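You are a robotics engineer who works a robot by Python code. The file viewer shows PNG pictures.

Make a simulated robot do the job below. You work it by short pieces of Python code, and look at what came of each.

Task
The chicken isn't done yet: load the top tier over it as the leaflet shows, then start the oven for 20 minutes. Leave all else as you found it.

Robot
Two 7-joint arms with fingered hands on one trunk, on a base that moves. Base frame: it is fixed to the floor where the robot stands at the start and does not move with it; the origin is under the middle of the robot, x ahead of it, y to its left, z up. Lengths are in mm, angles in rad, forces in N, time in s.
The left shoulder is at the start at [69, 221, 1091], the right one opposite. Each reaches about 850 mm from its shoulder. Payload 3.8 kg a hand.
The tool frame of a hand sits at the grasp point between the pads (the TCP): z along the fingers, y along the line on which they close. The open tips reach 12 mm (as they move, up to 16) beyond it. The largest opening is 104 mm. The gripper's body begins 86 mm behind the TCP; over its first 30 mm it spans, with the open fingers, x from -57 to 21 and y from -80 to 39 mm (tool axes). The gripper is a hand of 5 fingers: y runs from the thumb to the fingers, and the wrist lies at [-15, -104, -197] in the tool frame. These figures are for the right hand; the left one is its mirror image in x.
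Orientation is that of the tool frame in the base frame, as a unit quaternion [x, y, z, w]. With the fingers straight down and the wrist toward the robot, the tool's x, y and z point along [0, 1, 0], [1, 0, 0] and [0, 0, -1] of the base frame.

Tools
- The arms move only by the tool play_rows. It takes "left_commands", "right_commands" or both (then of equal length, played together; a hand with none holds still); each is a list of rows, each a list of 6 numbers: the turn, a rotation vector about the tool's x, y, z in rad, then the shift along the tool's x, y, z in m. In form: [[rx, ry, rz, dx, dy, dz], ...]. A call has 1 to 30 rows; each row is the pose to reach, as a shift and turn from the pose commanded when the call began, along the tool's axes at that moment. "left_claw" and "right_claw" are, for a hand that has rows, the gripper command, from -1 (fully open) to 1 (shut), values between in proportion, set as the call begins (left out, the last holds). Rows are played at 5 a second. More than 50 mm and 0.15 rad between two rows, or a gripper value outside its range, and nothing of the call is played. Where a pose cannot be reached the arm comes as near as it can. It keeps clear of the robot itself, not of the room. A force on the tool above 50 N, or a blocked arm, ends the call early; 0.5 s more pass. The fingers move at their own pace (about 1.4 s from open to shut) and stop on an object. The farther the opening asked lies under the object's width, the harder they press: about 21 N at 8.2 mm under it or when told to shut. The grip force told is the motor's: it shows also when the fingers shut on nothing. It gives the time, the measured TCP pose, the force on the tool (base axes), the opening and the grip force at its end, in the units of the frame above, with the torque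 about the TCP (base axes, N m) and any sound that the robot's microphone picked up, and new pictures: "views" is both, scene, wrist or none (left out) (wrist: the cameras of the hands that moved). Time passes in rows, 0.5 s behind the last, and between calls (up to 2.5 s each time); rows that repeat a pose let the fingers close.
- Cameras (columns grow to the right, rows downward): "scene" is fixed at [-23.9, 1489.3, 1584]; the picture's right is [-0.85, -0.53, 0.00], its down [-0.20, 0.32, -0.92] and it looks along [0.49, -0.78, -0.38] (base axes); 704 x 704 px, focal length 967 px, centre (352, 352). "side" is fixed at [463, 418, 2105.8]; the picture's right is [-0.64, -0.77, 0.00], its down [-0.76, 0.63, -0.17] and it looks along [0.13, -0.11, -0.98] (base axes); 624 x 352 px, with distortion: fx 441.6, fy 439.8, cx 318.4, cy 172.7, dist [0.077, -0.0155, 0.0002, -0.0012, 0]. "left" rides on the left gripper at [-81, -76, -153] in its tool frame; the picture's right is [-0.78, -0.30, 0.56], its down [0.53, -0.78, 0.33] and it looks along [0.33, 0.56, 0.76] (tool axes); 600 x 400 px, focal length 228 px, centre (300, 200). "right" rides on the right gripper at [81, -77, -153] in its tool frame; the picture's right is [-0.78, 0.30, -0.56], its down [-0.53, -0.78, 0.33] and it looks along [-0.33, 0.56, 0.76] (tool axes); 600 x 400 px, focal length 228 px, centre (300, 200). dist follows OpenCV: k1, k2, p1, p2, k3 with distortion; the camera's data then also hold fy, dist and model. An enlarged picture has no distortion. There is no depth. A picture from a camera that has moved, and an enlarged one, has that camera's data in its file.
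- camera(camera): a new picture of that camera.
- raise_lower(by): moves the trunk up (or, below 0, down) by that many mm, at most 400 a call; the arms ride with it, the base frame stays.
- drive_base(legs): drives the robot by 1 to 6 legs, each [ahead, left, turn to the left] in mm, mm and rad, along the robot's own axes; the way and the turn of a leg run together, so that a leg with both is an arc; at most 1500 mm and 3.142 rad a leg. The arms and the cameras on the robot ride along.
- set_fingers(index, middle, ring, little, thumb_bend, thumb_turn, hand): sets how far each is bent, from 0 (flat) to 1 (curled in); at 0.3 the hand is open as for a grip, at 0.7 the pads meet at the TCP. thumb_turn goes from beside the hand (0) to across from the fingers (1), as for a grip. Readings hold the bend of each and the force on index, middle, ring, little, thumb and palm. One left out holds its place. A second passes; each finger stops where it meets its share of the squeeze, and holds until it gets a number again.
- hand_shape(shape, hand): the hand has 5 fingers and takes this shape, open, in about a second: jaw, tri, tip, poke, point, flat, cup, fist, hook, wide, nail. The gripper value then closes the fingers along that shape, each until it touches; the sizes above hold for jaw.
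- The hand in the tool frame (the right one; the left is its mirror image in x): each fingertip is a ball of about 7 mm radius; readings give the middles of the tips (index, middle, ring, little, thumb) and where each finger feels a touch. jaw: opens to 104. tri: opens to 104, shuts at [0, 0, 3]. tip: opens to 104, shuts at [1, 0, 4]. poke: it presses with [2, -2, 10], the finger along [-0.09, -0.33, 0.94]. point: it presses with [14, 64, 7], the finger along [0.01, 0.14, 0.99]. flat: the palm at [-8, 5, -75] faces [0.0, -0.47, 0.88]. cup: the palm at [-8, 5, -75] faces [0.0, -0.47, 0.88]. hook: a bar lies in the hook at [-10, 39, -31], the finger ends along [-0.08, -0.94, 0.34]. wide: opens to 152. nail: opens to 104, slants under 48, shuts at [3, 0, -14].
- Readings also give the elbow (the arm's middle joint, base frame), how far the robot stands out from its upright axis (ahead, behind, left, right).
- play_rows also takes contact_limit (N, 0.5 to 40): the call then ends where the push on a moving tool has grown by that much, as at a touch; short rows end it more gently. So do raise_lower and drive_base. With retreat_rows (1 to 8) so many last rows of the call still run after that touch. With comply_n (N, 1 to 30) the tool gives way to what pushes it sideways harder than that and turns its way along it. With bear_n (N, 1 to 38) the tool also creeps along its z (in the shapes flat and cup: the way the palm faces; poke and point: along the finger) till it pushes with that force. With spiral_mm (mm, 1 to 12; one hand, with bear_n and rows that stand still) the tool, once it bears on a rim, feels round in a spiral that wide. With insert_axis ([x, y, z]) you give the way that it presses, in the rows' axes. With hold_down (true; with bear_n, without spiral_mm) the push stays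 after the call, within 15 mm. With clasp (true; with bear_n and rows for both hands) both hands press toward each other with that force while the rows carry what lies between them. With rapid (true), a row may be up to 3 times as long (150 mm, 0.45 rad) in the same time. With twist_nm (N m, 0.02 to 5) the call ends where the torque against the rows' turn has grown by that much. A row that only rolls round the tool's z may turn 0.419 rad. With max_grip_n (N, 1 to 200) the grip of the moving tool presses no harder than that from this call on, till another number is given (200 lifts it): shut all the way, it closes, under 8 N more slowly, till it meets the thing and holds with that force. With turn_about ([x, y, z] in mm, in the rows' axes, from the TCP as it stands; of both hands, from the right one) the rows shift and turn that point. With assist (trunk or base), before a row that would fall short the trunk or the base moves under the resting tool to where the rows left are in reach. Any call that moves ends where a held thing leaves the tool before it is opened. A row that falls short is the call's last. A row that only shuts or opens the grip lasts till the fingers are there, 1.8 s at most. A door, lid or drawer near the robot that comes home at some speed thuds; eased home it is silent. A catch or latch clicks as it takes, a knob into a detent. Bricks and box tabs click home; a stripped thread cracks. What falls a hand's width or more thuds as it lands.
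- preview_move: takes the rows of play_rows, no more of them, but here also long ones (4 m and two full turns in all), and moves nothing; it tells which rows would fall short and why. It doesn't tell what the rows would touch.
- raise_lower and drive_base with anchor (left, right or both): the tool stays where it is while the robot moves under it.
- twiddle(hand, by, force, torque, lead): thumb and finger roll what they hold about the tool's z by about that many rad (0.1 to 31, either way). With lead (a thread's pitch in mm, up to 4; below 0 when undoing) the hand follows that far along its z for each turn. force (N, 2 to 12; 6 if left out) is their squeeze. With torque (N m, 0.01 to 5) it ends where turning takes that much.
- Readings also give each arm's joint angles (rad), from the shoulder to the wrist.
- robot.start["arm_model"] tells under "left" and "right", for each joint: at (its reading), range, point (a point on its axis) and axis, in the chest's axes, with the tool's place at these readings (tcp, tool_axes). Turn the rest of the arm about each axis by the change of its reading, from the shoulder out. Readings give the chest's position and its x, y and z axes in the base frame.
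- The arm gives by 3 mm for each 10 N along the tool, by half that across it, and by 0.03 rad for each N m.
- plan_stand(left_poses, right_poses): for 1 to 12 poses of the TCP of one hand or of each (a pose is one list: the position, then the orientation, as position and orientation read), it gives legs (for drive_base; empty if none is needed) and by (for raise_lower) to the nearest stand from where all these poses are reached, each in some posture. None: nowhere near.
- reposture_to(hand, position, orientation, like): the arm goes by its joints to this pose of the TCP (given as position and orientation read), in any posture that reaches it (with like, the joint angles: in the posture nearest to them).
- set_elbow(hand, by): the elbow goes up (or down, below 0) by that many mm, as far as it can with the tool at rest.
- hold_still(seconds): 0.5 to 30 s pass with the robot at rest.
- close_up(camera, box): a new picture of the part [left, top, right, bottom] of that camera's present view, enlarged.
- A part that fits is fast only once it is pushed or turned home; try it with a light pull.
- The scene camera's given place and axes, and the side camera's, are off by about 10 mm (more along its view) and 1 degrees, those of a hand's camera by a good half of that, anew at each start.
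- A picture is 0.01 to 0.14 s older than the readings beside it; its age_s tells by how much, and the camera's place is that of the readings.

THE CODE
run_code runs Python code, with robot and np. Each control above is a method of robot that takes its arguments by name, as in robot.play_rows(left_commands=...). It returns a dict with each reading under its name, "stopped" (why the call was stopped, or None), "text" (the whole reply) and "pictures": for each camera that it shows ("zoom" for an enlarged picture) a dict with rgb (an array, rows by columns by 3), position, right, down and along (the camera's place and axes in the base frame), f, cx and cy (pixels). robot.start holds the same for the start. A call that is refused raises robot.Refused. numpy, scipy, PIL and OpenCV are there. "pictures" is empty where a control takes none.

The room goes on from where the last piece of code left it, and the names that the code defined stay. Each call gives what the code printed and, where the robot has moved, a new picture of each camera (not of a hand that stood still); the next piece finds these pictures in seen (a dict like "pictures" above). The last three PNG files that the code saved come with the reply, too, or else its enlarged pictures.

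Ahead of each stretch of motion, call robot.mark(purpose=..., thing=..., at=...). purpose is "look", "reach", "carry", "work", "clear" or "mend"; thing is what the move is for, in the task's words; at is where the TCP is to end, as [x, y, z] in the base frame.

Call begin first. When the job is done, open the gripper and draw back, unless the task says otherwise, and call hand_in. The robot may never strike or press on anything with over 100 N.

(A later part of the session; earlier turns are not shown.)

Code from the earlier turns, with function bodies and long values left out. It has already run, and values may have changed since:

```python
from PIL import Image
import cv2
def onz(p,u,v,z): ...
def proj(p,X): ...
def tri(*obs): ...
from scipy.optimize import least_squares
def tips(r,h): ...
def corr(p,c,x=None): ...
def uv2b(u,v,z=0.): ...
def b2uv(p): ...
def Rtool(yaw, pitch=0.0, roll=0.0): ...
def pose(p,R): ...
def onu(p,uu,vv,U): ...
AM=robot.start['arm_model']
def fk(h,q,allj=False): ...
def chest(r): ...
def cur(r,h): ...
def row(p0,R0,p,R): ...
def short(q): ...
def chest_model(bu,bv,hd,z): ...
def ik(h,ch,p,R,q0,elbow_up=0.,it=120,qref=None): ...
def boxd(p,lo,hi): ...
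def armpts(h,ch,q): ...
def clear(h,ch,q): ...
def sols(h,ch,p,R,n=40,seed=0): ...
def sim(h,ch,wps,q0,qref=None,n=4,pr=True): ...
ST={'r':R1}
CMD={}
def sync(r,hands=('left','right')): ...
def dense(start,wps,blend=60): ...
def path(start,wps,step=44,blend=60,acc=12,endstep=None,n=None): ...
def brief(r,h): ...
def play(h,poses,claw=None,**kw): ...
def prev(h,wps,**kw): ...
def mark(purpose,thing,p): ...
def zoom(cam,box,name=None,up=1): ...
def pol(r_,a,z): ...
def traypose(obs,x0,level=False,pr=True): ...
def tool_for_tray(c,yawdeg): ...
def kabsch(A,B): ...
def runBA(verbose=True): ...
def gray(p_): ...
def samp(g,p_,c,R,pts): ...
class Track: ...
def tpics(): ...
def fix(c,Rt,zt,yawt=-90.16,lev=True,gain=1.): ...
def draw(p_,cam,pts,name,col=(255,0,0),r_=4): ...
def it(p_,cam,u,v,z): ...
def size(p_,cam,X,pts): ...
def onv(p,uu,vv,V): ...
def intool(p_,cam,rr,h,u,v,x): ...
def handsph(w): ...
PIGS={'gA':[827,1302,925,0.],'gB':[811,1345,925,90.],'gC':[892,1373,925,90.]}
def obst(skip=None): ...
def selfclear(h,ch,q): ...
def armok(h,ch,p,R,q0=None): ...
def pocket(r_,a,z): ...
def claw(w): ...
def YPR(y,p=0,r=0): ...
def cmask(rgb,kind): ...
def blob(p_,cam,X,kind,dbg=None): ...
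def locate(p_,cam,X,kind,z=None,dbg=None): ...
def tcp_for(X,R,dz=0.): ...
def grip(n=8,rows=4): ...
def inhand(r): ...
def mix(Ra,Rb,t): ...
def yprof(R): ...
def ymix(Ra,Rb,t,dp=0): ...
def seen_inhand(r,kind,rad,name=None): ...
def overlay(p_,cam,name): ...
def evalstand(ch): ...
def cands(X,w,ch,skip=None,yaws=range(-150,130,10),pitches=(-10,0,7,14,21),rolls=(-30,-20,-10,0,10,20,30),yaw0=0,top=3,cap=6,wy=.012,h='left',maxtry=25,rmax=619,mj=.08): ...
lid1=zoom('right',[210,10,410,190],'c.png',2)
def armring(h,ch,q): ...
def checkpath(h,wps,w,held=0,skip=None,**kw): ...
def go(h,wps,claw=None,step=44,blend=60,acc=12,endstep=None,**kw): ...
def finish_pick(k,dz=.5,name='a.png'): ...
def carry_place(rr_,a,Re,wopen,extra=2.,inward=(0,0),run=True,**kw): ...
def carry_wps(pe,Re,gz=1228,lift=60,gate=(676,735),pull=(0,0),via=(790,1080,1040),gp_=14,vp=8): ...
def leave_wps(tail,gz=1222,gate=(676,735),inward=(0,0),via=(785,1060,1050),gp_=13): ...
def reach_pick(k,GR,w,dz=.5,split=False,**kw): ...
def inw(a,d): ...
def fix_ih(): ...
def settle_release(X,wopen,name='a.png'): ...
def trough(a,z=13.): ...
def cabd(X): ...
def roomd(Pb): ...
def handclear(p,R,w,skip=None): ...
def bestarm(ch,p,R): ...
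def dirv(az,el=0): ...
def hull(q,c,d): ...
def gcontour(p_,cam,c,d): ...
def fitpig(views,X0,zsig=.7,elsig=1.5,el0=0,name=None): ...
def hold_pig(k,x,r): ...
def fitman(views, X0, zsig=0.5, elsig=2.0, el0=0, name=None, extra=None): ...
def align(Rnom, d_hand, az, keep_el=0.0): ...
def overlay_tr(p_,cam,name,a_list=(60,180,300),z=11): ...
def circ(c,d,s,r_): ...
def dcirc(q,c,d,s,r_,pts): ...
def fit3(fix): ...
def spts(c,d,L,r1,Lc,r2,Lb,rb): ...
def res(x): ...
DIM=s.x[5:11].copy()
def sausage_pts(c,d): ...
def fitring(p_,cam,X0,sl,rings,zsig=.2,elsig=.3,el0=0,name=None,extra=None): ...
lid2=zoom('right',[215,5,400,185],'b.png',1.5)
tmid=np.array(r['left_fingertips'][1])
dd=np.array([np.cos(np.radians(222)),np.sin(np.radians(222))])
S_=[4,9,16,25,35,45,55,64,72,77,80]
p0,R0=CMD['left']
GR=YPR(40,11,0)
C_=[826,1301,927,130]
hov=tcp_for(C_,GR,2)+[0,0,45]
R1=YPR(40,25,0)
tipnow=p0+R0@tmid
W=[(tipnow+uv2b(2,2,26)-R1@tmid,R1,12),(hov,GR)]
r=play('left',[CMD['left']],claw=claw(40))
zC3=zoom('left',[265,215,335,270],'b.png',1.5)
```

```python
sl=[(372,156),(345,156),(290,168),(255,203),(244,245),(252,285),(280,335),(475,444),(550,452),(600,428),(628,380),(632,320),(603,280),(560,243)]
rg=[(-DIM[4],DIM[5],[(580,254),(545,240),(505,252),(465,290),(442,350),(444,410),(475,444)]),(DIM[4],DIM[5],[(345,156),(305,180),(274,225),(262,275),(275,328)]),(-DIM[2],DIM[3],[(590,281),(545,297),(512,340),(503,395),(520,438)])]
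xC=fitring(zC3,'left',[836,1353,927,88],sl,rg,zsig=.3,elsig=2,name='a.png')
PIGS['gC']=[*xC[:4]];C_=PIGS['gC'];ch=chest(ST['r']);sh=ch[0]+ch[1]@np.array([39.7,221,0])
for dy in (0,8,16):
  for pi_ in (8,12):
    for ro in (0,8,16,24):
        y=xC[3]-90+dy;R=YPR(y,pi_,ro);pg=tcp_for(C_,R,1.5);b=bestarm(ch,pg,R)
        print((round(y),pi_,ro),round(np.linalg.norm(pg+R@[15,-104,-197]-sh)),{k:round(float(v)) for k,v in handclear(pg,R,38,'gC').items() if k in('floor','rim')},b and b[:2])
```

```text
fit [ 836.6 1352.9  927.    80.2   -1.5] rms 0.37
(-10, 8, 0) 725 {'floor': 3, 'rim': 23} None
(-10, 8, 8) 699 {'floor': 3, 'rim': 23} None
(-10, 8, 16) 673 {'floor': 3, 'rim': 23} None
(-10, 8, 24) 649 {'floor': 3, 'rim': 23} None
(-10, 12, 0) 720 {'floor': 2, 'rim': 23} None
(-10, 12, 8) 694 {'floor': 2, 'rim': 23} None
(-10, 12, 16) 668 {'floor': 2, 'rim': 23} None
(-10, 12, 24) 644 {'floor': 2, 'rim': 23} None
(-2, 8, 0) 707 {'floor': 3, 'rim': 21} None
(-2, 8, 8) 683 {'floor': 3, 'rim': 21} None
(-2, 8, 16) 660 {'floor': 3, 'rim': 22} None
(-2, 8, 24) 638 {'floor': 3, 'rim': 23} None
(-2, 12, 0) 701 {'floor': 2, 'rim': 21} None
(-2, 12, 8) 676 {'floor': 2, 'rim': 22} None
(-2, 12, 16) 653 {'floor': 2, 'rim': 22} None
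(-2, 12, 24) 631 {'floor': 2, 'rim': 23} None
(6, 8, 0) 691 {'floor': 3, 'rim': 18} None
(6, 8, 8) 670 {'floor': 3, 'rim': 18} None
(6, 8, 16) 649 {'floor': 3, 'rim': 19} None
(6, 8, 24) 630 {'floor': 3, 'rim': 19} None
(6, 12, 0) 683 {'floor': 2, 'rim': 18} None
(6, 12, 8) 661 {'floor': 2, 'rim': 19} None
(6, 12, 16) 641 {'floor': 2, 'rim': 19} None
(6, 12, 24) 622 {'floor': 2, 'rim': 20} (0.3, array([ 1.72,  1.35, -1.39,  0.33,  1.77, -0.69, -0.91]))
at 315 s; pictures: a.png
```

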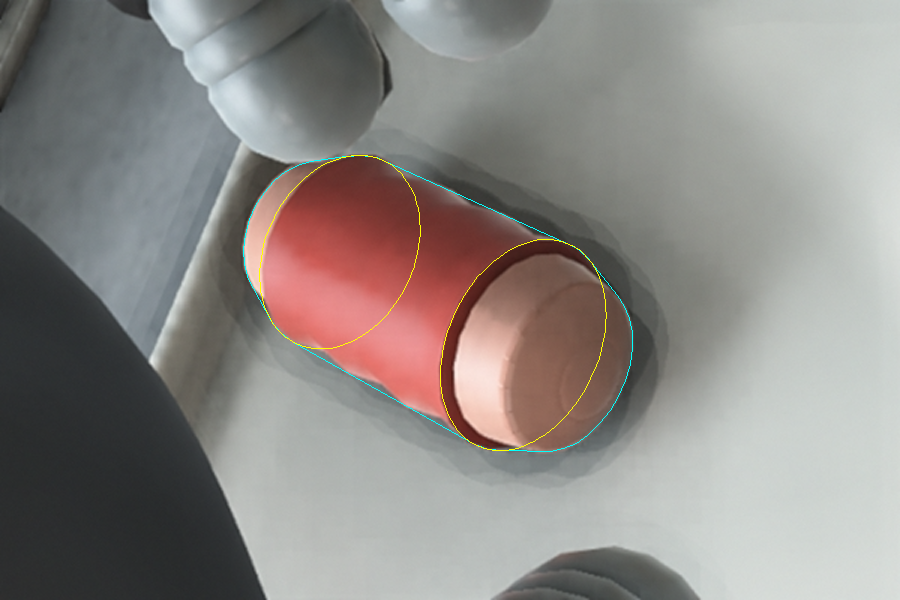

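```python
X=trough(60,17.5)
for pi_ in (4,8,12):
  for ro in (-25,-18,-10,0,15):
    R=YPR(60.3,pi_,ro);pe=uv2b(*X)-R@np.array([0,0,6.5]);print((pi_,ro),{k:round(float(v),1) for k,v in handclear(pe,R,28).items()})
print(np.array(AM['left']['range']).round(2).tolist());print(np.array(AM['right']['range']).round(2).tolist())
```

```text
(4, -25) {'items': -2.0, 'wall': 34.7, 'floor': 2.3, 'cab': 64.6}
(4, -18) {'items': -0.3, 'wall': 33.2, 'floor': 3.4, 'cab': 48.2}
(4, -10) {'items': 1.5, 'wall': 31.5, 'floor': 4.0, 'cab': 30.9}
(4, 0) {'items': 2.8, 'wall': 24.4, 'floor': 4.0, 'cab': 19.5}
(4, 15) {'items': 5.1, 'wall': 2.8, 'floor': 3.9, 'cab': 18.8}
(8, -25) {'items': 0.5, 'wall': 34.5, 'floor': 2.2, 'cab': 72.6}
(8, -18) {'items': 1.8, 'wall': 33.0, 'floor': 2.4, 'cab': 55.9}
(8, -10) {'items': 2.9, 'wall': 29.3, 'floor': 2.5, 'cab': 39.1}
(8, 0) {'items': 4.4, 'wall': 19.2, 'floor': 2.5, 'cab': 27.8}
(8, 15) {'items': 6.7, 'wall': -0.4, 'floor': 2.4, 'cab': 31.1}
(12, -25) {'items': 2.3, 'wall': 24.9, 'floor': 0.7, 'cab': 80.4}
(12, -18) {'items': 3.3, 'wall': 23.3, 'floor': 0.9, 'cab': 63.9}
(12, -10) {'items': 4.6, 'wall': 19.9, 'floor': 1.0, 'cab': 47.6}
(12, 0) {'items': 6.2, 'wall': 13.0, 'floor': 1.1, 'cab': 36.5}
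(12, 15) {'items': 8.6, 'wall': -5.9, 'floor': 0.9, 'cab': 43.4}
[[-1.15, 2.97], [-0.4, 2.57], [-2.57, 2.57], [0.03, 2.51], [-2.86, 2.86], [-2.01, 2.01], [-3.0, 3.0]]
[[-1.15, 2.97], [-0.4, 2.57], [-2.57, 2.57], [0.03, 2.51], [-2.86, 2.86], [-2.01, 2.01], [-3.0, 3.0]]
at 315 s; pictures: none, as the robot has not moved
```

```python
R=YPR(60.3,10,-12);pe=uv2b(*X)-R@np.array([0,0,6.5]);top=pe+[0,0,105]+uv2b(*inw(60,55))
lo,hi=np.array(AM['left']['range']).T
def armset(h,c_,p,R,n=14):
    out=[]
    for q in sols(h,c_,p,R,n=n):
        m=np.minimum(q-lo,hi-q).min();cl=clear(h,c_,q);out.append((round(float(m),2),q.round(2),selfclear(h,c_,q),min(cl[0]['cab'],cl[0]['knobs']),round(armring(h,c_,q)),cl[1]))
    out=[o for o in out if o[2]>15 and o[3]>15 and o[4]>15];out.sort(key=lambda o:-o[0]);return out
for bu,bv,hd in ((205,581,-14.5),(180,430,-14.5),(180,430,0),(180,300,0),(180,300,15),(190,200,10)):
  for z in (1155,1300,1380):
    c_=chest_model(bu,bv,np.radians(hd),z);a=armset('left',c_,pe,R);b=armset('left',c_,top,YPR(55,12,-12))
    print((bu,bv,hd,z),a[0] if a else None,'| top',b[0][0] if b else None)
```

```text
(205, 581, -14.5, 1155) (0.02, array([ 2.17, -0.2 , -1.85,  0.95, -1.73,  1.99, -0.86]), 60, 51, 41, array([ 534.,  635., 1267.])) | top 0.02
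(205, 581, -14.5, 1300) (0.04, array([ 1.53, -0.23, -1.55,  0.81, -2.4 ,  1.97, -0.89]), 102, 51, 50, array([ 518.,  629., 1284.])) | top 0.02
(205, 581, -14.5, 1380) (0.09, array([ 1.33, -0.31, -1.49,  0.63, -2.6 ,  1.84, -0.91]), 87, 51, 50, array([ 489.,  614., 1317.])) | top 0.02
(180, 430, -14.5, 1155) (0.02, array([ 2.22,  0.35, -1.84,  1.55, -1.81,  1.99, -0.8 ]), 144, 51, 50, array([ 546.,  638., 1283.])) | top 0.02
(180, 430, -14.5, 1300) (0.02, array([ 1.58,  0.34, -1.62,  1.46, -2.29,  1.99, -0.8 ]), 172, 51, 50, array([ 542.,  637., 1295.])) | top 0.02
(180, 430, -14.5, 1380) (0.04, array([ 1.23,  0.29, -1.4 ,  1.37, -2.66,  1.97, -0.9 ]), 157, 51, 50, array([ 519.,  630., 1289.])) | top 0.02
(180, 430, 0, 1155) (0.02, array([ 2.06,  0.  , -1.62,  1.26, -2.02,  1.99, -0.98]), 105, 51, 25, array([ 506.,  623., 1248.])) | top 0.02
(180, 430, 0, 1300) (0.1, array([ 1.51, -0.02, -1.52,  1.16, -2.47,  1.91, -1.  ]), 126, 51, 49, array([ 484.,  614., 1276.])) | top 0.02
(180, 430, 0, 1380) (0.2, array([ 1.3 , -0.07, -1.49,  1.05, -2.65,  1.81, -1.  ]), 113, 51, 50, array([ 464.,  602., 1304.])) | top 0.02
(180, 300, 0, 1155) (0.06, array([ 2.08,  0.43, -1.65,  1.63, -2.03,  1.95, -1.02]), 165, 51, 27, array([ 490.,  616., 1248.])) | top 0.02
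(180, 300, 0, 1300) (0.09, array([ 1.42,  0.39, -1.42,  1.55, -2.56,  1.92, -1.09]), 177, 51, 35, array([ 471.,  606., 1255.])) | top 0.19
(180, 300, 0, 1380) (0.13, array([ 1.21,  0.36, -1.39,  1.46, -2.73,  1.82, -1.08]), 164, 51, 50, array([ 452.,  596., 1284.])) | top 0.34
(180, 300, 15, 1155) (0.23, array([ 2.11,  0.06, -1.67,  1.35, -2.  ,  1.78, -1.13]), 108, 51, 38, array([ 437.,  584., 1260.])) | top 0.12
(180, 300, 15, 1300) (0.26, array([ 1.5 ,  0.03, -1.51,  1.26, -2.51,  1.75, -1.16]), 133, 51, 47, array([ 423.,  574., 1273.])) | top 0.36
(180, 300, 15, 1380) (0.16, array([ 1.29, -0.  , -1.49,  1.16, -2.7 ,  1.65, -1.16]), 120, 51, 50, array([ 407.,  558., 1300.])) | top 0.46
(190, 200, 10, 1155) (0.21, array([ 2.09,  0.49, -1.66,  1.66, -2.07,  1.8 , -1.17]), 173, 51, 29, array([ 432.,  579., 1247.])) | top 0.02
(190, 200, 10, 1300) (0.49, array([ 1.94,  0.37, -2.07,  1.58, -2.07,  1.44, -0.93]), 168, 51, 50, array([ 417.,  546., 1382.])) | top 0.34
(190, 200, 10, 1380) (0.09, array([ 1.18,  0.41, -1.35,  1.48, -2.77,  1.67, -1.24]), 170, 51, 50, array([ 399.,  551., 1280.])) | top 0.52
at 315 s; pictures: none, as the robot has not moved
```

```python
lS=zoom('side',[225,45,385,215],'a.png',2.2);lC=zoom('scene',[275,225,455,325],'b.png',1.6);print(lS['rgb'].shape,lC['rgb'].shape);Image.fromarray(lid1['rgb']).save('c.png');print(lid1['rgb'].shape,b2uv(corr(lid1,'right')['position']),b2uv(corr(lid2,'right')['position']))
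```

```text
(770, 1373, 3) (1126, 1126, 3)
(800, 1200, 3) [ 359.978  190.198 1320.474] [ 359.849  190.856 1315.373]
at 315 s; pictures: a.png, b.png, c.png
```

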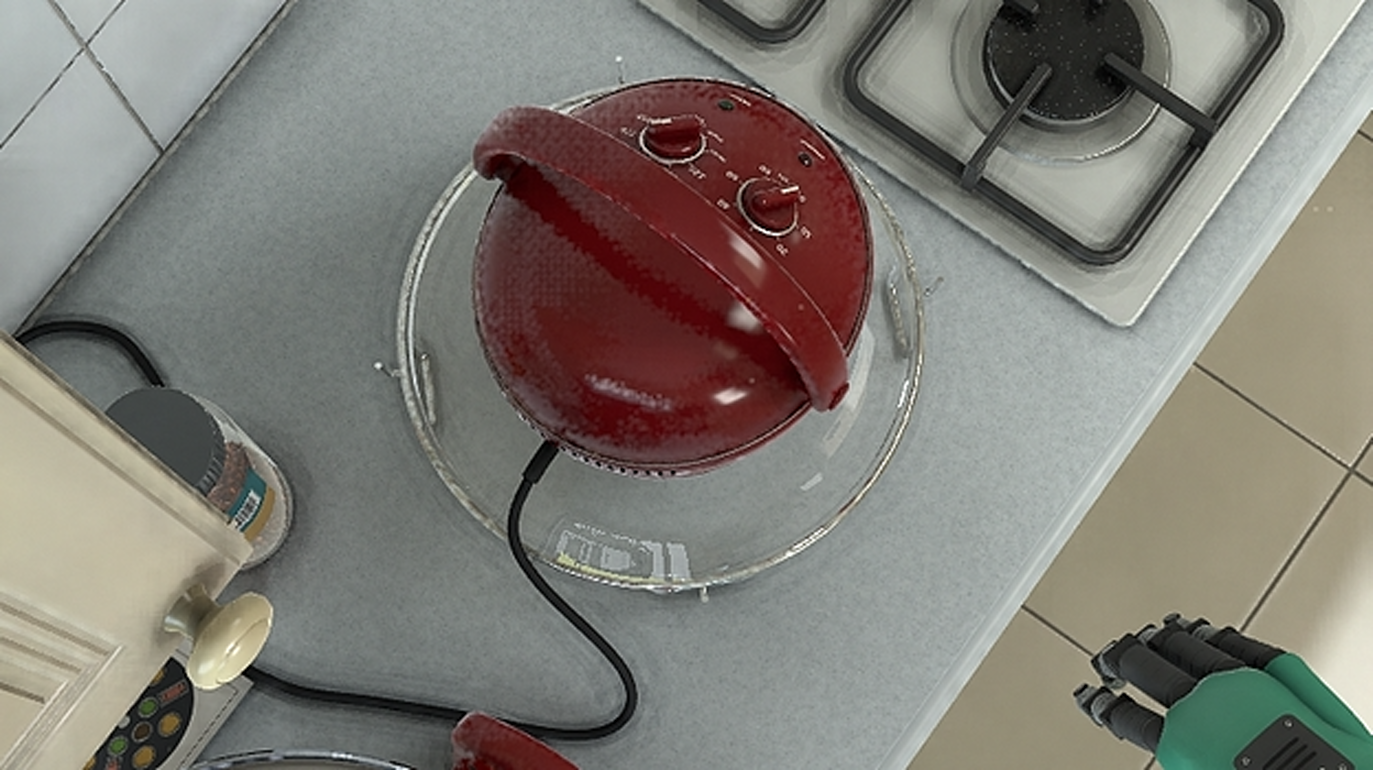

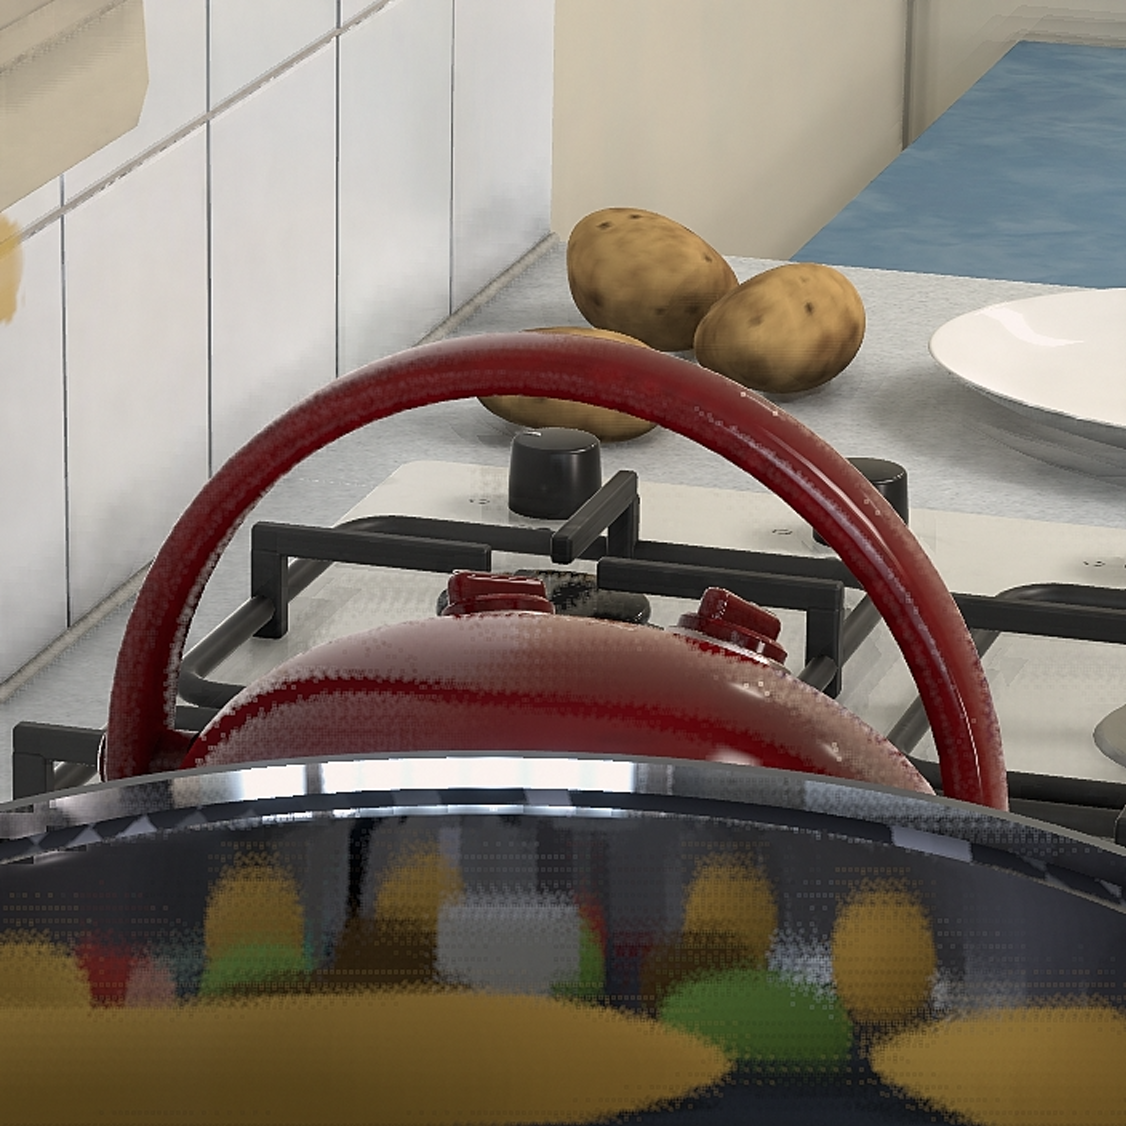

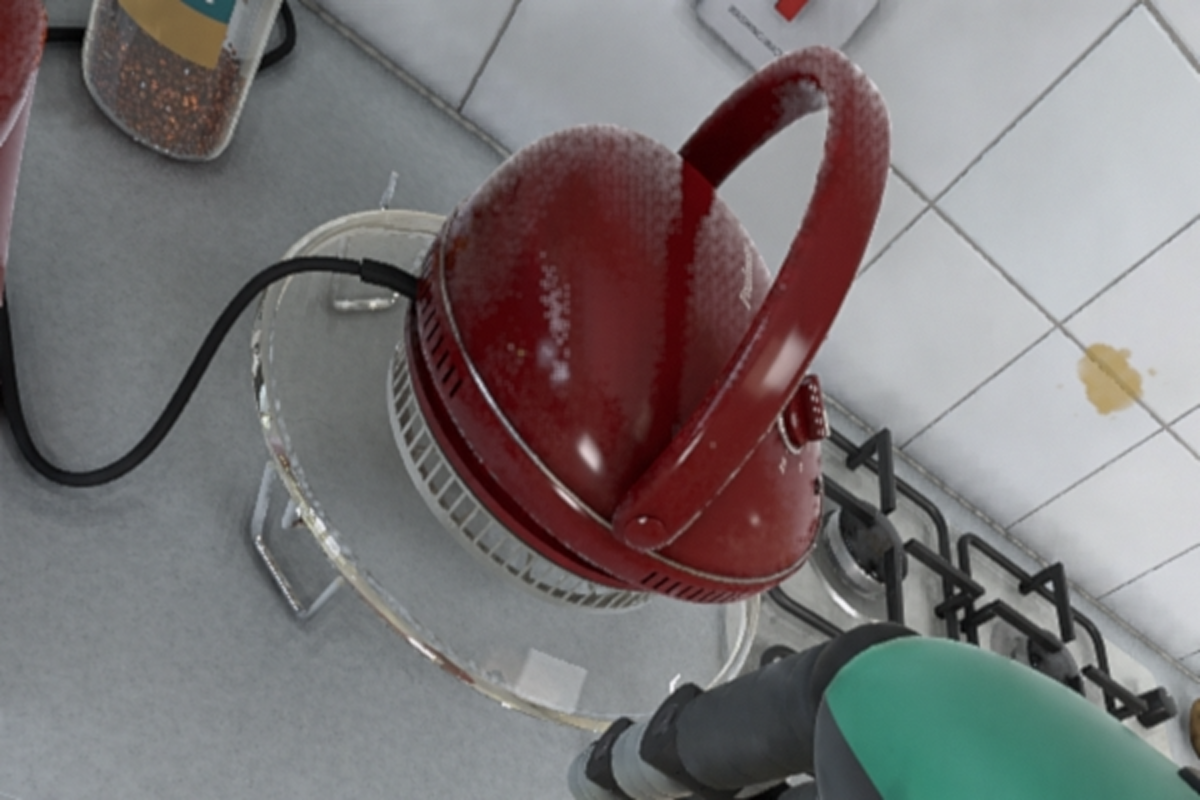

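```python
qS=corr(lS,'side');qC=corr(lC,'scene');qR=corr(lid1,'right')
rimS=[(470,160),(420,235),(398,330),(410,420),(450,492),(520,558),(600,588),(680,594),(760,581),(850,522),(905,437),(927,340),(915,260),(580,93)]
rimR=[(440,211),(350,213),(285,255),(252,340),(257,430),(298,520),(378,615),(480,692),(580,729),(722,690),(756,640)]
def ringd(q_,c,r_,pts):
    t=np.radians(np.arange(0,360,2));P=proj(q_,np.array([uv2b(c[0]+r_*np.cos(a),c[1]+r_*np.sin(a),c[2]) for a in t])).astype(np.float32)
    mm=np.linalg.norm(uv2b(*c)-q_['position'])/q_['f'];return [cv2.pointPolygonTest(P,(float(u),float(v)),True)*mm for u,v in pts]
def lsq(res,x0,st):
    return least_squares(res,x0,jac=lambda x:np.array([(np.array(res(x+d))-np.array(res(x-d)))/(2*d.sum()) for d in np.diag(st)]).T,max_nfev=60)
s=lsq(lambda x:ringd(qS,x[:3],x[3],rimS)+ringd(qR,x[:3],x[3],rimR),[726,33,980,165],[.3]*4);print('rim',s.x.round(1),np.round(s.fun,1));G=s.x
print('pivot cap near',b2uv(tri([(qS,845,391),(qR,643,528)])) if False else '')
```

```text
rim [786.   16.2 974.3 157.5] [-0.8 -0.2 -0.2 -1.3 -0.9 -2.8 -1.5 -1.1 -3.4 -1.5  1.7  2.   2.2 -0.2 -2.   1.7  5.   3.7 -1.  -1.3  0.5  0.4  0.3  0.6 -3.6]
pivot cap near 
at 315 s; pictures: none, as the robot has not moved
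```

```python
for nm,ob in (('cap',((qS,845,391),(qR,643,528))),('cordexit',((qS,551,446),(qR,416,288))),('sleeve',((qS,531,480),(qR,362,268))),('pin +v',((qS,705,596),(qR,287,522))),('pin +u',((qS,379,367),(qR,394,175))),('cord loop',((qS,634,700),(qR,75,480)))):
    X_,e=tri(*ob);print(nm,b2uv(X_).round(1),e.round(1))
# handle: arc with an elliptic section
def handle_pts(x):
    u0,v0,zp,phi,Rh,Hh,tilt,wd,th=x;t=np.radians(np.linspace(0,180,61));a=np.radians(np.arange(0,360,20))
    e1=np.array([np.cos(np.radians(phi)),np.sin(np.radians(phi)),0]);n=np.array([-e1[1],e1[0],0]);up=np.array([0,0,1.])*np.cos(np.radians(tilt))+n*np.sin(np.radians(tilt));n2=np.cross(up,e1)
    se=lambda c:np.sign(c)*np.abs(c)**.6
    out=[]
    for ti in t:
        c=np.array([u0,v0,zp])+e1*Rh*np.cos(ti)+up*Hh*np.sin(ti);rad=e1*np.cos(ti)+up*np.sin(ti)
        out.append(c+se(np.cos(a))[:,None]*rad*th/2+se(np.sin(a))[:,None]*n2*wd/2)
    return np.array(out)
def uv2bN(P): return P@np.array([uv2b(1,0,0),uv2b(0,1,0),uv2b(0,0,1)])
def hd(q_,HP,pts):
    P=proj(q_,uv2bN(HP.reshape(-1,3))).reshape(HP.shape[0],-1,2).astype(np.float32);mm=np.linalg.norm(uv2bN(HP.mean((0,1)))-q_['position'])/q_['f']
    Hs=[cv2.convexHull(np.vstack([P[i],P[i+1]])) for i in range(len(P)-1)]
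    return [max(cv2.pointPolygonTest(H_,(float(u),float(v)),True) for H_ in Hs)*mm for u,v in pts]
hS=[(474,160),(483,130),(510,108),(560,112),(620,142),(700,200),(770,265),(820,325),(846,365),(540,168),(620,207),(700,262),(760,320),(800,372)]
hC=[(107,750),(115,670),(150,570),(220,470),(330,385),(450,338),(540,333),(640,345),(750,392),(860,465),(945,570),(995,690),(1007,790),(178,690),(200,590),(265,500),(370,425),(500,394),(620,405),(740,455),(850,555),(920,680),(942,780)]
hR=[(680,150),(730,95),(790,52),(830,47),(870,85),(890,145),(875,235),(825,345),(760,445),(690,525),(718,185),(770,140),(825,115),(820,170),(780,280),(720,385),(650,470)]
def res(x):
    HP=handle_pts(x);return hd(qS,HP,hS)+hd(qC,HP,hC)+hd(qR,HP,hR)+[(x[2]-1040)/30,x[6]/20]
s=lsq(res,[786,16,1035,0,115,120,0,32,15],[.4]*9);print('handle',s.x.round(1),np.round(s.fun,1));HX=s.x
```

```text
cap [ 667.6   10.2 1069. ] [2.2 2.2]
cordexit [ 788.7  115.9 1019. ] [2.1 2.1]
sleeve [ 787.5  138.7 1013.1] [0.9 0.9]
pin +v [674.  130.1 967.6] [0.6 0.6]
pin +u [906.  132.5 985.7] [1.3 1.3]
cord loop [675.  206.3 930.7] [4.7 4.7]
handle [ 789.4    9.2 1053.4    0.4  114.6  130.1    0.4   26.2   13.9] [ 1.  -0.3 -0.1 -1.   0.3  1.9  4.1  4.7  2.2 -2.9 -1.1  0.5 -0.4 -0.9  0.4 -0.8 -0.7  0.3  2.1  2.4  2.5  2.5  0.8  0.4 -0.8 -0.4  1.8  0.3  2.3  0.1 -1.4
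 -2.1 -1.1  0.5  1.3  0.9 -1.   1.9  0.3 -1.1 -2.5 -0.4 -1.3 -3.  -2.8 -2.1 -0.4 -0.3 -0.4  0.3  1.7  2.6  1.  -0.9  0.4  0. ]
at 315 s; pictures: none, as the robot has not moved
```

```python
ch=chest(ST['r']);sh=ch[0]+ch[1]@np.array([39.7,221,0]);tp=np.array([[-8,17.6,4],[8.5,17.6,4],[0,-17.6,3]])
for y in (5,12,19,26):
  for pi_ in (12,16):
    for ro in (18,24,30):
        R=YPR(y,pi_,ro);pg=tcp_for(C_,R,2.5)-R@np.array([3,0,0])*0;rr_=np.linalg.norm(pg+R@[15,-104,-197]-sh)
        if rr_<616:
            b=bestarm(ch,pg,R);print((y,pi_,ro),round(rr_),'tipz',(pg+tp@R.T)[:,2].round(1),{k:round(float(v)) for k,v in handclear(pg,R,40,'gC').items() if k in('items','floor','rim')},b and b[:2])
```

```text
(5, 12, 30) 610 tipz [928.8 936.9 926.3] {'items': 597, 'floor': 2, 'rim': 22} (0.58, array([ 1.67,  1.48, -1.44,  0.61,  1.6 , -0.59, -0.68]))
(5, 16, 24) 615 tipz [930.8 937.2 925.1] {'items': 605, 'floor': 1, 'rim': 22} (0.47, array([ 1.69,  1.46, -1.47,  0.51,  1.89, -0.6 , -0.88]))
(5, 16, 30) 603 tipz [930.1 938.  925.1] {'items': 597, 'floor': 0, 'rim': 23} (0.67, array([ 1.77,  1.55, -1.61,  0.71,  1.65, -0.49, -0.63]))
(12, 12, 30) 606 tipz [928.8 936.9 926.3] {'items': 592, 'floor': 2, 'rim': 19} (0.63, array([ 1.72,  1.48, -1.5 ,  0.66,  1.34, -0.6 , -0.36]))
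(12, 16, 24) 608 tipz [930.8 937.2 925.1] {'items': 597, 'floor': 1, 'rim': 20} (0.6, array([ 1.68,  1.5 , -1.47,  0.63,  1.58, -0.56, -0.5 ]))
(12, 16, 30) 598 tipz [930.1 938.  925.1] {'items': 591, 'floor': 0, 'rim': 20} (0.73, array([ 1.78,  1.54, -1.62,  0.77,  1.31, -0.51, -0.25]))
(19, 12, 24) 614 tipz [929.5 936.1 926.3] {'items': 595, 'floor': 2, 'rim': 16} (0.51, array([ 1.72,  1.41, -1.44,  0.54,  1.34, -0.67, -0.3 ]))
(19, 12, 30) 605 tipz [928.8 936.9 926.3] {'items': 590, 'floor': 2, 'rim': 17} (0.64, array([ 1.75,  1.45, -1.54,  0.67,  1.14, -0.65, -0.1 ]))
(19, 16, 18) 613 tipz [931.5 936.4 925.1] {'items': 600, 'floor': 1, 'rim': 17} (0.51, array([ 1.78,  1.45, -1.55,  0.55,  1.58, -0.6 , -0.4 ]))
(19, 16, 24) 604 tipz [930.8 937.2 925.1] {'items': 593, 'floor': 1, 'rim': 17} (0.65, array([ 1.8 ,  1.49, -1.62,  0.69,  1.32, -0.57, -0.16]))
(19, 16, 30) 596 tipz [930.1 938.  925.1] {'items': 588, 'floor': 0, 'rim': 18} (0.75, array([ 1.74,  1.51, -1.57,  0.78,  1.06, -0.58,  0.04]))
(26, 12, 24) 613 tipz [929.5 936.1 926.3] {'items': 595, 'floor': 2, 'rim': 14} (0.51, array([ 1.85,  1.38, -1.65,  0.55,  1.22, -0.69, -0.05]))
(26, 12, 30) 608 tipz [928.8 936.9 926.3] {'items': 586, 'floor': 2, 'rim': 15} (0.6, array([ 1.85,  1.4 , -1.69,  0.64,  1.03, -0.7 ,  0.1 ]))
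(26, 16, 18) 610 tipz [931.5 936.4 925.1] {'items': 598, 'floor': 1, 'rim': 15} (0.58, array([ 1.72,  1.45, -1.48,  0.61,  1.31, -0.63, -0.08]))
(26, 16, 24) 603 tipz [930.8 937.2 925.1] {'items': 592, 'floor': 1, 'rim': 16} (0.67, array([ 1.75,  1.47, -1.55,  0.7 ,  1.09, -0.64,  0.1 ]))
(26, 16, 30) 598 tipz [930.1 938.  925.1] {'items': 581, 'floor': 0, 'rim': 16} (0.73, array([ 1.75,  1.47, -1.59,  0.76,  0.9 , -0.67,  0.25]))
at 315 s; pictures: none, as the robot has not moved
```

```python
GR=YPR(10,13,30);pg=tcp_for(C_,GR,2.5)
W=[(pg+[0,0,30]+uv2b(-2,-6),GR,15),(pg+[0,0,7],GR)]
ok=checkpath('left',W,40,skip='gC',step=25,acc=7,endstep=3)
mark('mend','pig in blanket',pg)
if ok:
    r=go('left',W,step=25,acc=7,endstep=3);p,R=cur(r,'left');e=pg-p;p0,R0=CMD['left'];print(b2uv(e),b2uv(tips(r,'left')).round(1))
    zoom('left',[220,150,430,290],'a.png',1.5)
```

```text
{'counter': (18, 14), 'cab': (133, 0), 'knobs': (331, 0), 'ring': (525, 4), 'items': (571, 3), 'handleL': (414, 3), 'sill': (64, 14), 'self': (286, 14), 'armcab': (133, 0), 'armring': (237, 0), 'ik': (0, 14)}
15 rows: every row is in reach
left t 318.2 uvz [ 835.5 1351.9  936.4] F [1.0, 0.1, -0.5] T [0.02, 0.0, 0.0] w 40.9 g 0.1 ff [0.1, 0.0, 0.0, 0.1, 0.0, 0.0] 
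   q [1.185, 1.47, -0.81, 0.665, 1.285, -0.642, -0.468] elbow [ 451. 1039. 1074.] chest [ 236.  570. 1096.] stopped None
   > left joints allow a turn about the tool's z of: [0.0, 0.0]
   > stops so far: 2
[ 0.739 -0.851 -3.933] [[ 864.4 1352.4  934.8]
 [ 859.4 1366.5  943.2]
 [ 817.3 1342.9  993.5]
 [ 812.1 1348.1 1004.6]
 [ 808.6 1348.5  927.2]]
at 318 s; pictures: scene, left, side, a.png
```

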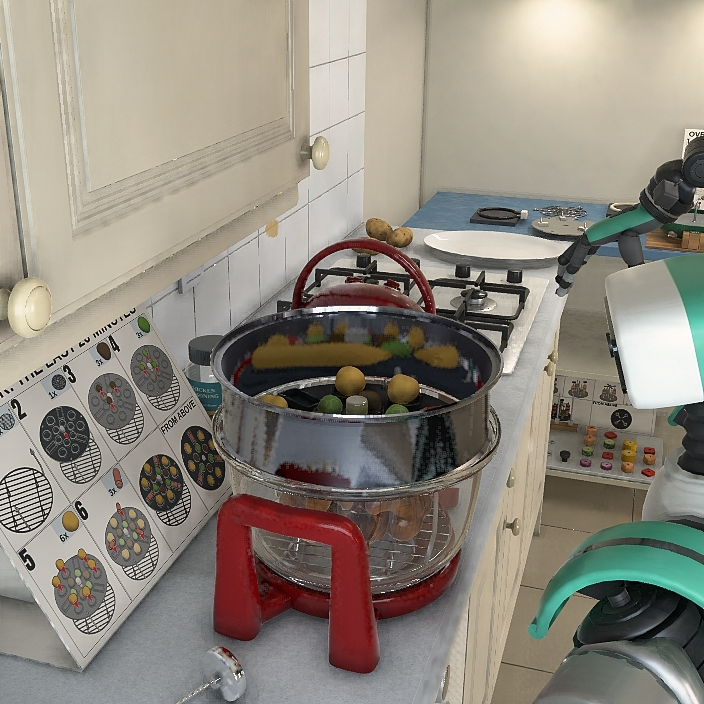

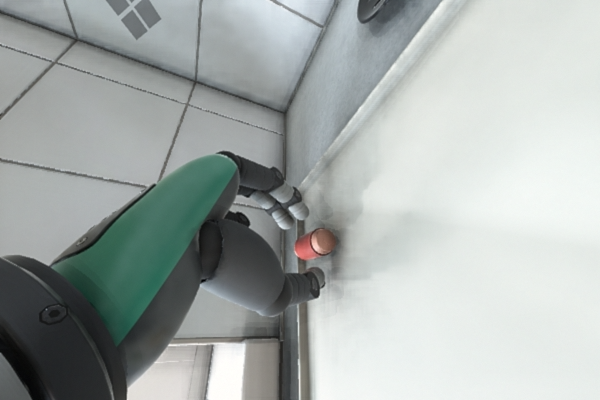

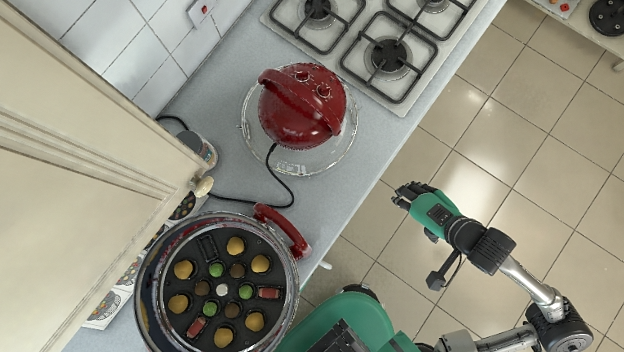

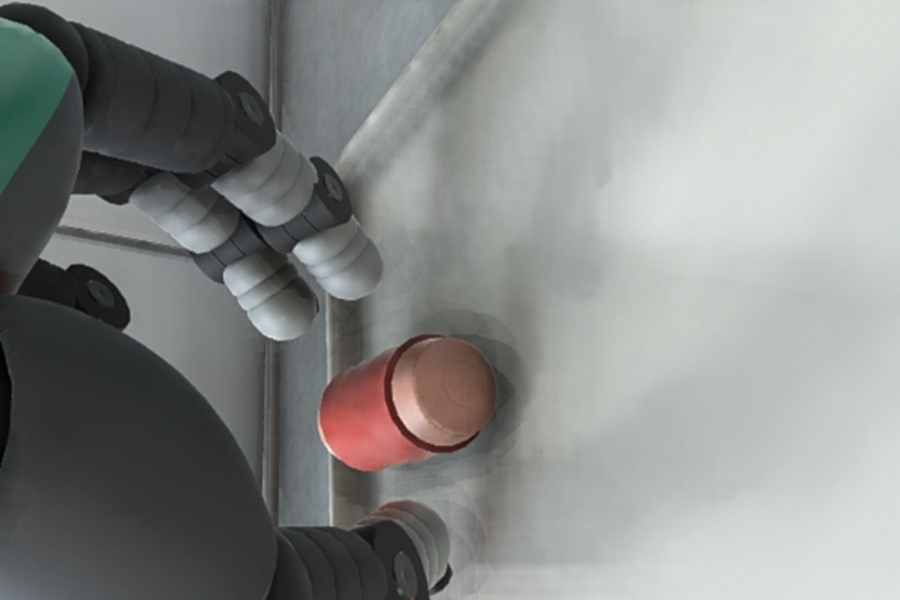

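```python
d_=uv2b(.5,-.5,-3.8)
r=play('left',[(p0+d_*f,R0) for f in(.25,.55,.85,1,1,1)],claw=1,max_grip_n=8);print(b2uv(tips(r,'left')).round(1))
zC4=zoom('left',[260,200,360,280],'a.png',1.5)
```

```text
left t 320.5 uvz [ 835.9 1351.3  936.1] F [0.1, 0.1, 5.3] T [0.03, -0.03, -0.02] w 13.0 g 5.0 ff [2.6, 3.3, 0.1, 0.0, 4.2, 0.0] 
   q [1.182, 1.468, -0.808, 0.661, 1.286, -0.635, -0.466] elbow [ 451. 1039. 1074.] chest [ 236.  569. 1095.] stopped None
   > left joints allow a turn about the tool's z of: [0.0, 0.0]
   > stops so far: 2
[[ 850.3 1349.1  931.9]
 [ 845.8 1362.9  940.3]
 [ 817.7 1339.4  998.7]
 [ 813.2 1345.4 1008.8]
 [ 823.  1349.3  930.1]]
at 321 s; pictures: scene, left, side, a.png
```

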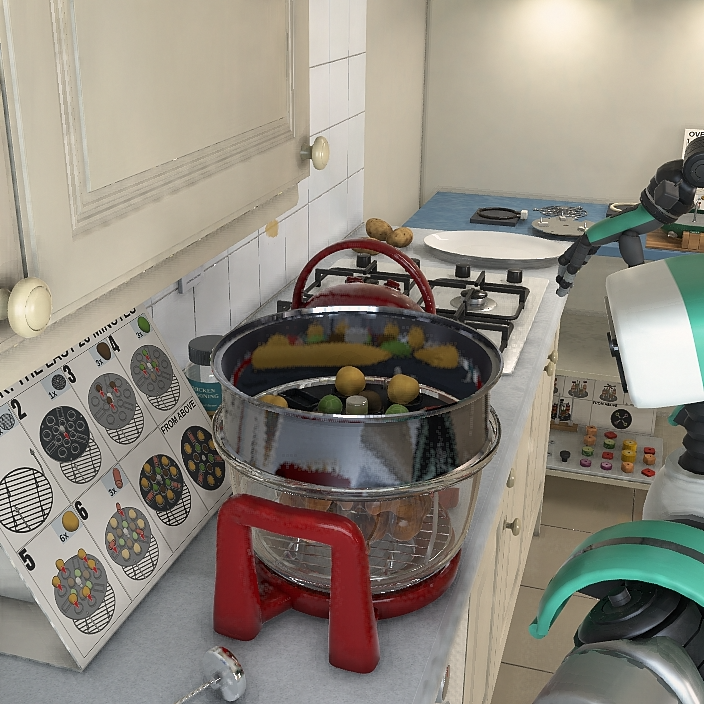

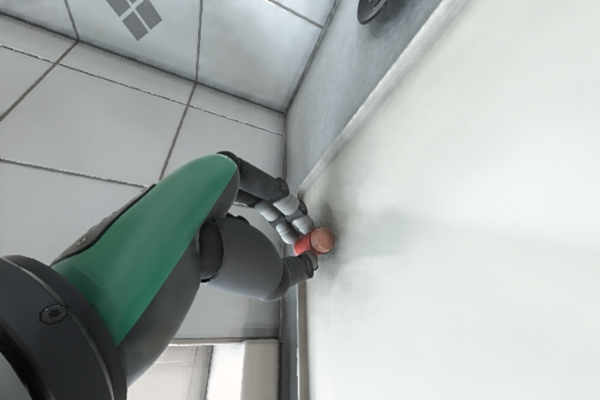

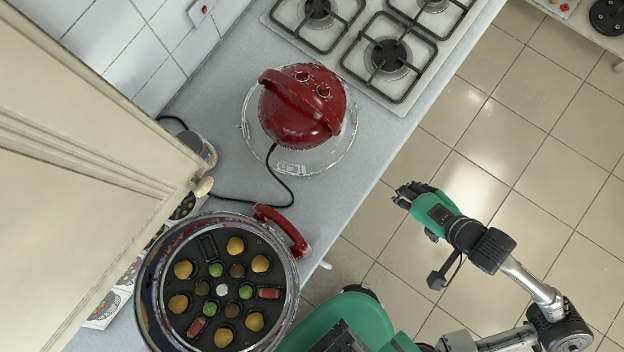

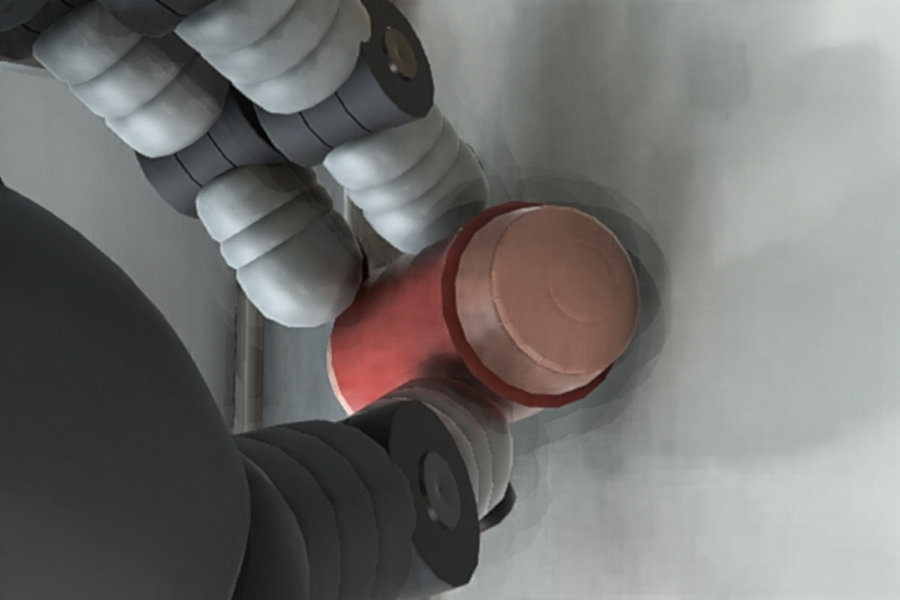

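```python
p0,R0=CMD['left'];R1=YPR(50,13,30);p1=p0+uv2b(-34,-42,2.5)
W=[(p0+uv2b(-1,-4,2),R0,3),(p1,R1)]
ps=path(CMD['left'],W,26,10,5,4);print(len(ps))
r=play('left',ps,contact_limit=10);print(b2uv(tips(r,'left')).round(1))
zC4=zoom('left',[250,190,370,290],'a.png',1.5)
```

```text
14
left t 323.7 uvz [ 802.6 1307.4  937. ] F [-0.6, 0.5, 2.2] T [0.04, 0.0, 0.01] w 13.5 g 5.1 ff [2.9, 2.3, 0.1, 0.1, 2.9, 0.0] 
   q [1.206, 1.396, -0.815, 0.923, 0.469, -1.234, 0.6] elbow [ 473. 1033. 1065.] chest [ 237.  570. 1095.] stopped None
   > left joints allow a turn about the tool's z of: [0.873, -0.698]
   > stops so far: 2
[[ 815.1 1314.8  932.7]
 [ 802.2 1320.8  941.6]
 [ 796.9 1286.4  999.7]
 [ 789.8 1288.2 1009.8]
 [ 794.8 1298.4  931.6]]
at 324 s; pictures: scene, left, side, a.png
```

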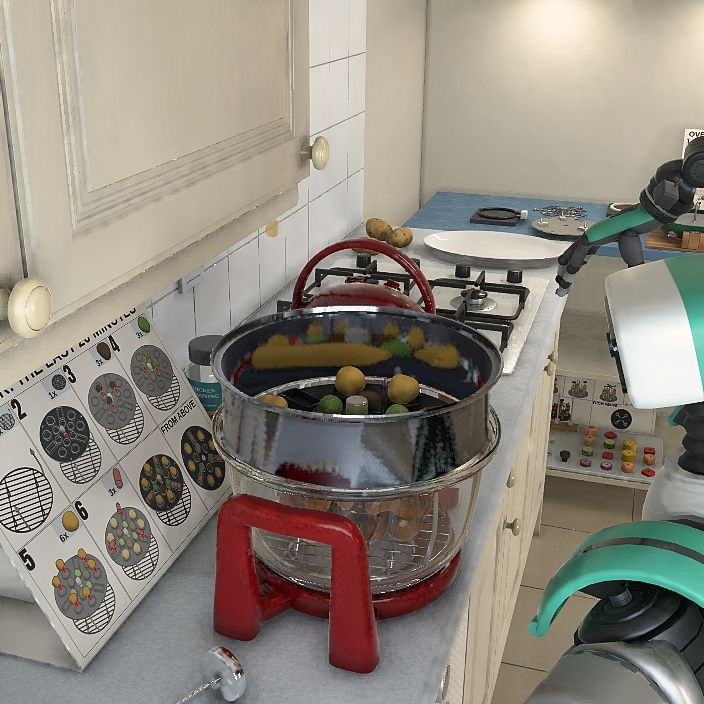

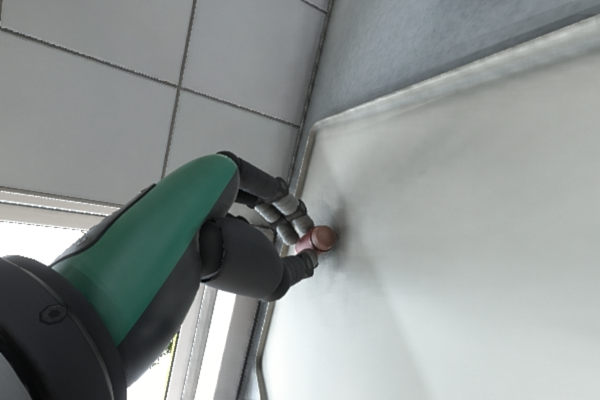

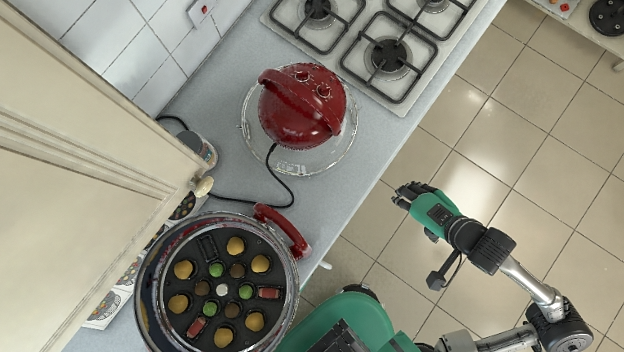

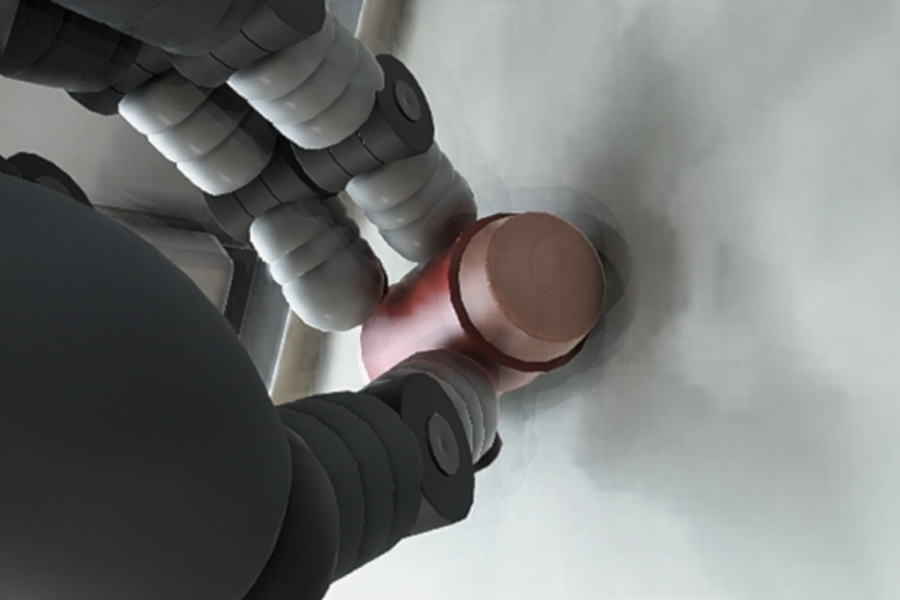

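```python
sl=[(505,213),(545,212),(585,235),(605,280),(600,315),(583,343),(385,292),(363,330),(362,360),(368,380)]
rg=[(-DIM[4],DIM[5],[(505,213),(470,225),(449,262),(455,310),(485,352),(530,372),(575,358)]),(-DIM[2],DIM[3],[(520,214),(492,235),(485,270),(500,315),(545,341),(585,333)])]
xC=fitring(zC4,'left',[803,1308,927,128],sl,rg,zsig=.5,elsig=2,name='b.png');C_=PIGS['gC']=[*xC[:4]];C_[2]=927
GR=YPR(xC[3]-90,11,-14);pg=tcp_for(C_,GR,2);ch=chest(ST['r']);print(bestarm(ch,pg,GR),np.linalg.norm(pg+GR@[15,-104,-197]-sh),handclear(pg,GR,38,'gC'))
ok=checkpath('left',[(pg+[0,0,6],GR)],38,skip='gC',step=40,acc=9)
```

```text
fit [ 804.6 1308.1  926.6  125.2   -2. ] rms 0.47
(0.69, array([ 1.89,  1.63, -1.62,  0.72,  1.85, -0.79, -0.12]), 290, 198, 237) 601.6684558257347 {'items': np.float64(605.0359266861043), 'floor': np.float64(2.5152004506576304), 'rim': np.float64(43.68461214788916), 'cab': np.float64(194.08813776738074)}
{'counter': (17, 0), 'cab': (158, 3), 'knobs': (310, 0), 'ring': (480, 0), 'items': (525, 0), 'handleL': (370, 0), 'sill': (58, 12), 'self': (283, 0), 'armcab': (159, 3), 'armring': (237, 0), 'ik': (0, 12)}
13 rows: every row is in reach
at 324 s; pictures: scene, side, b.png
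```

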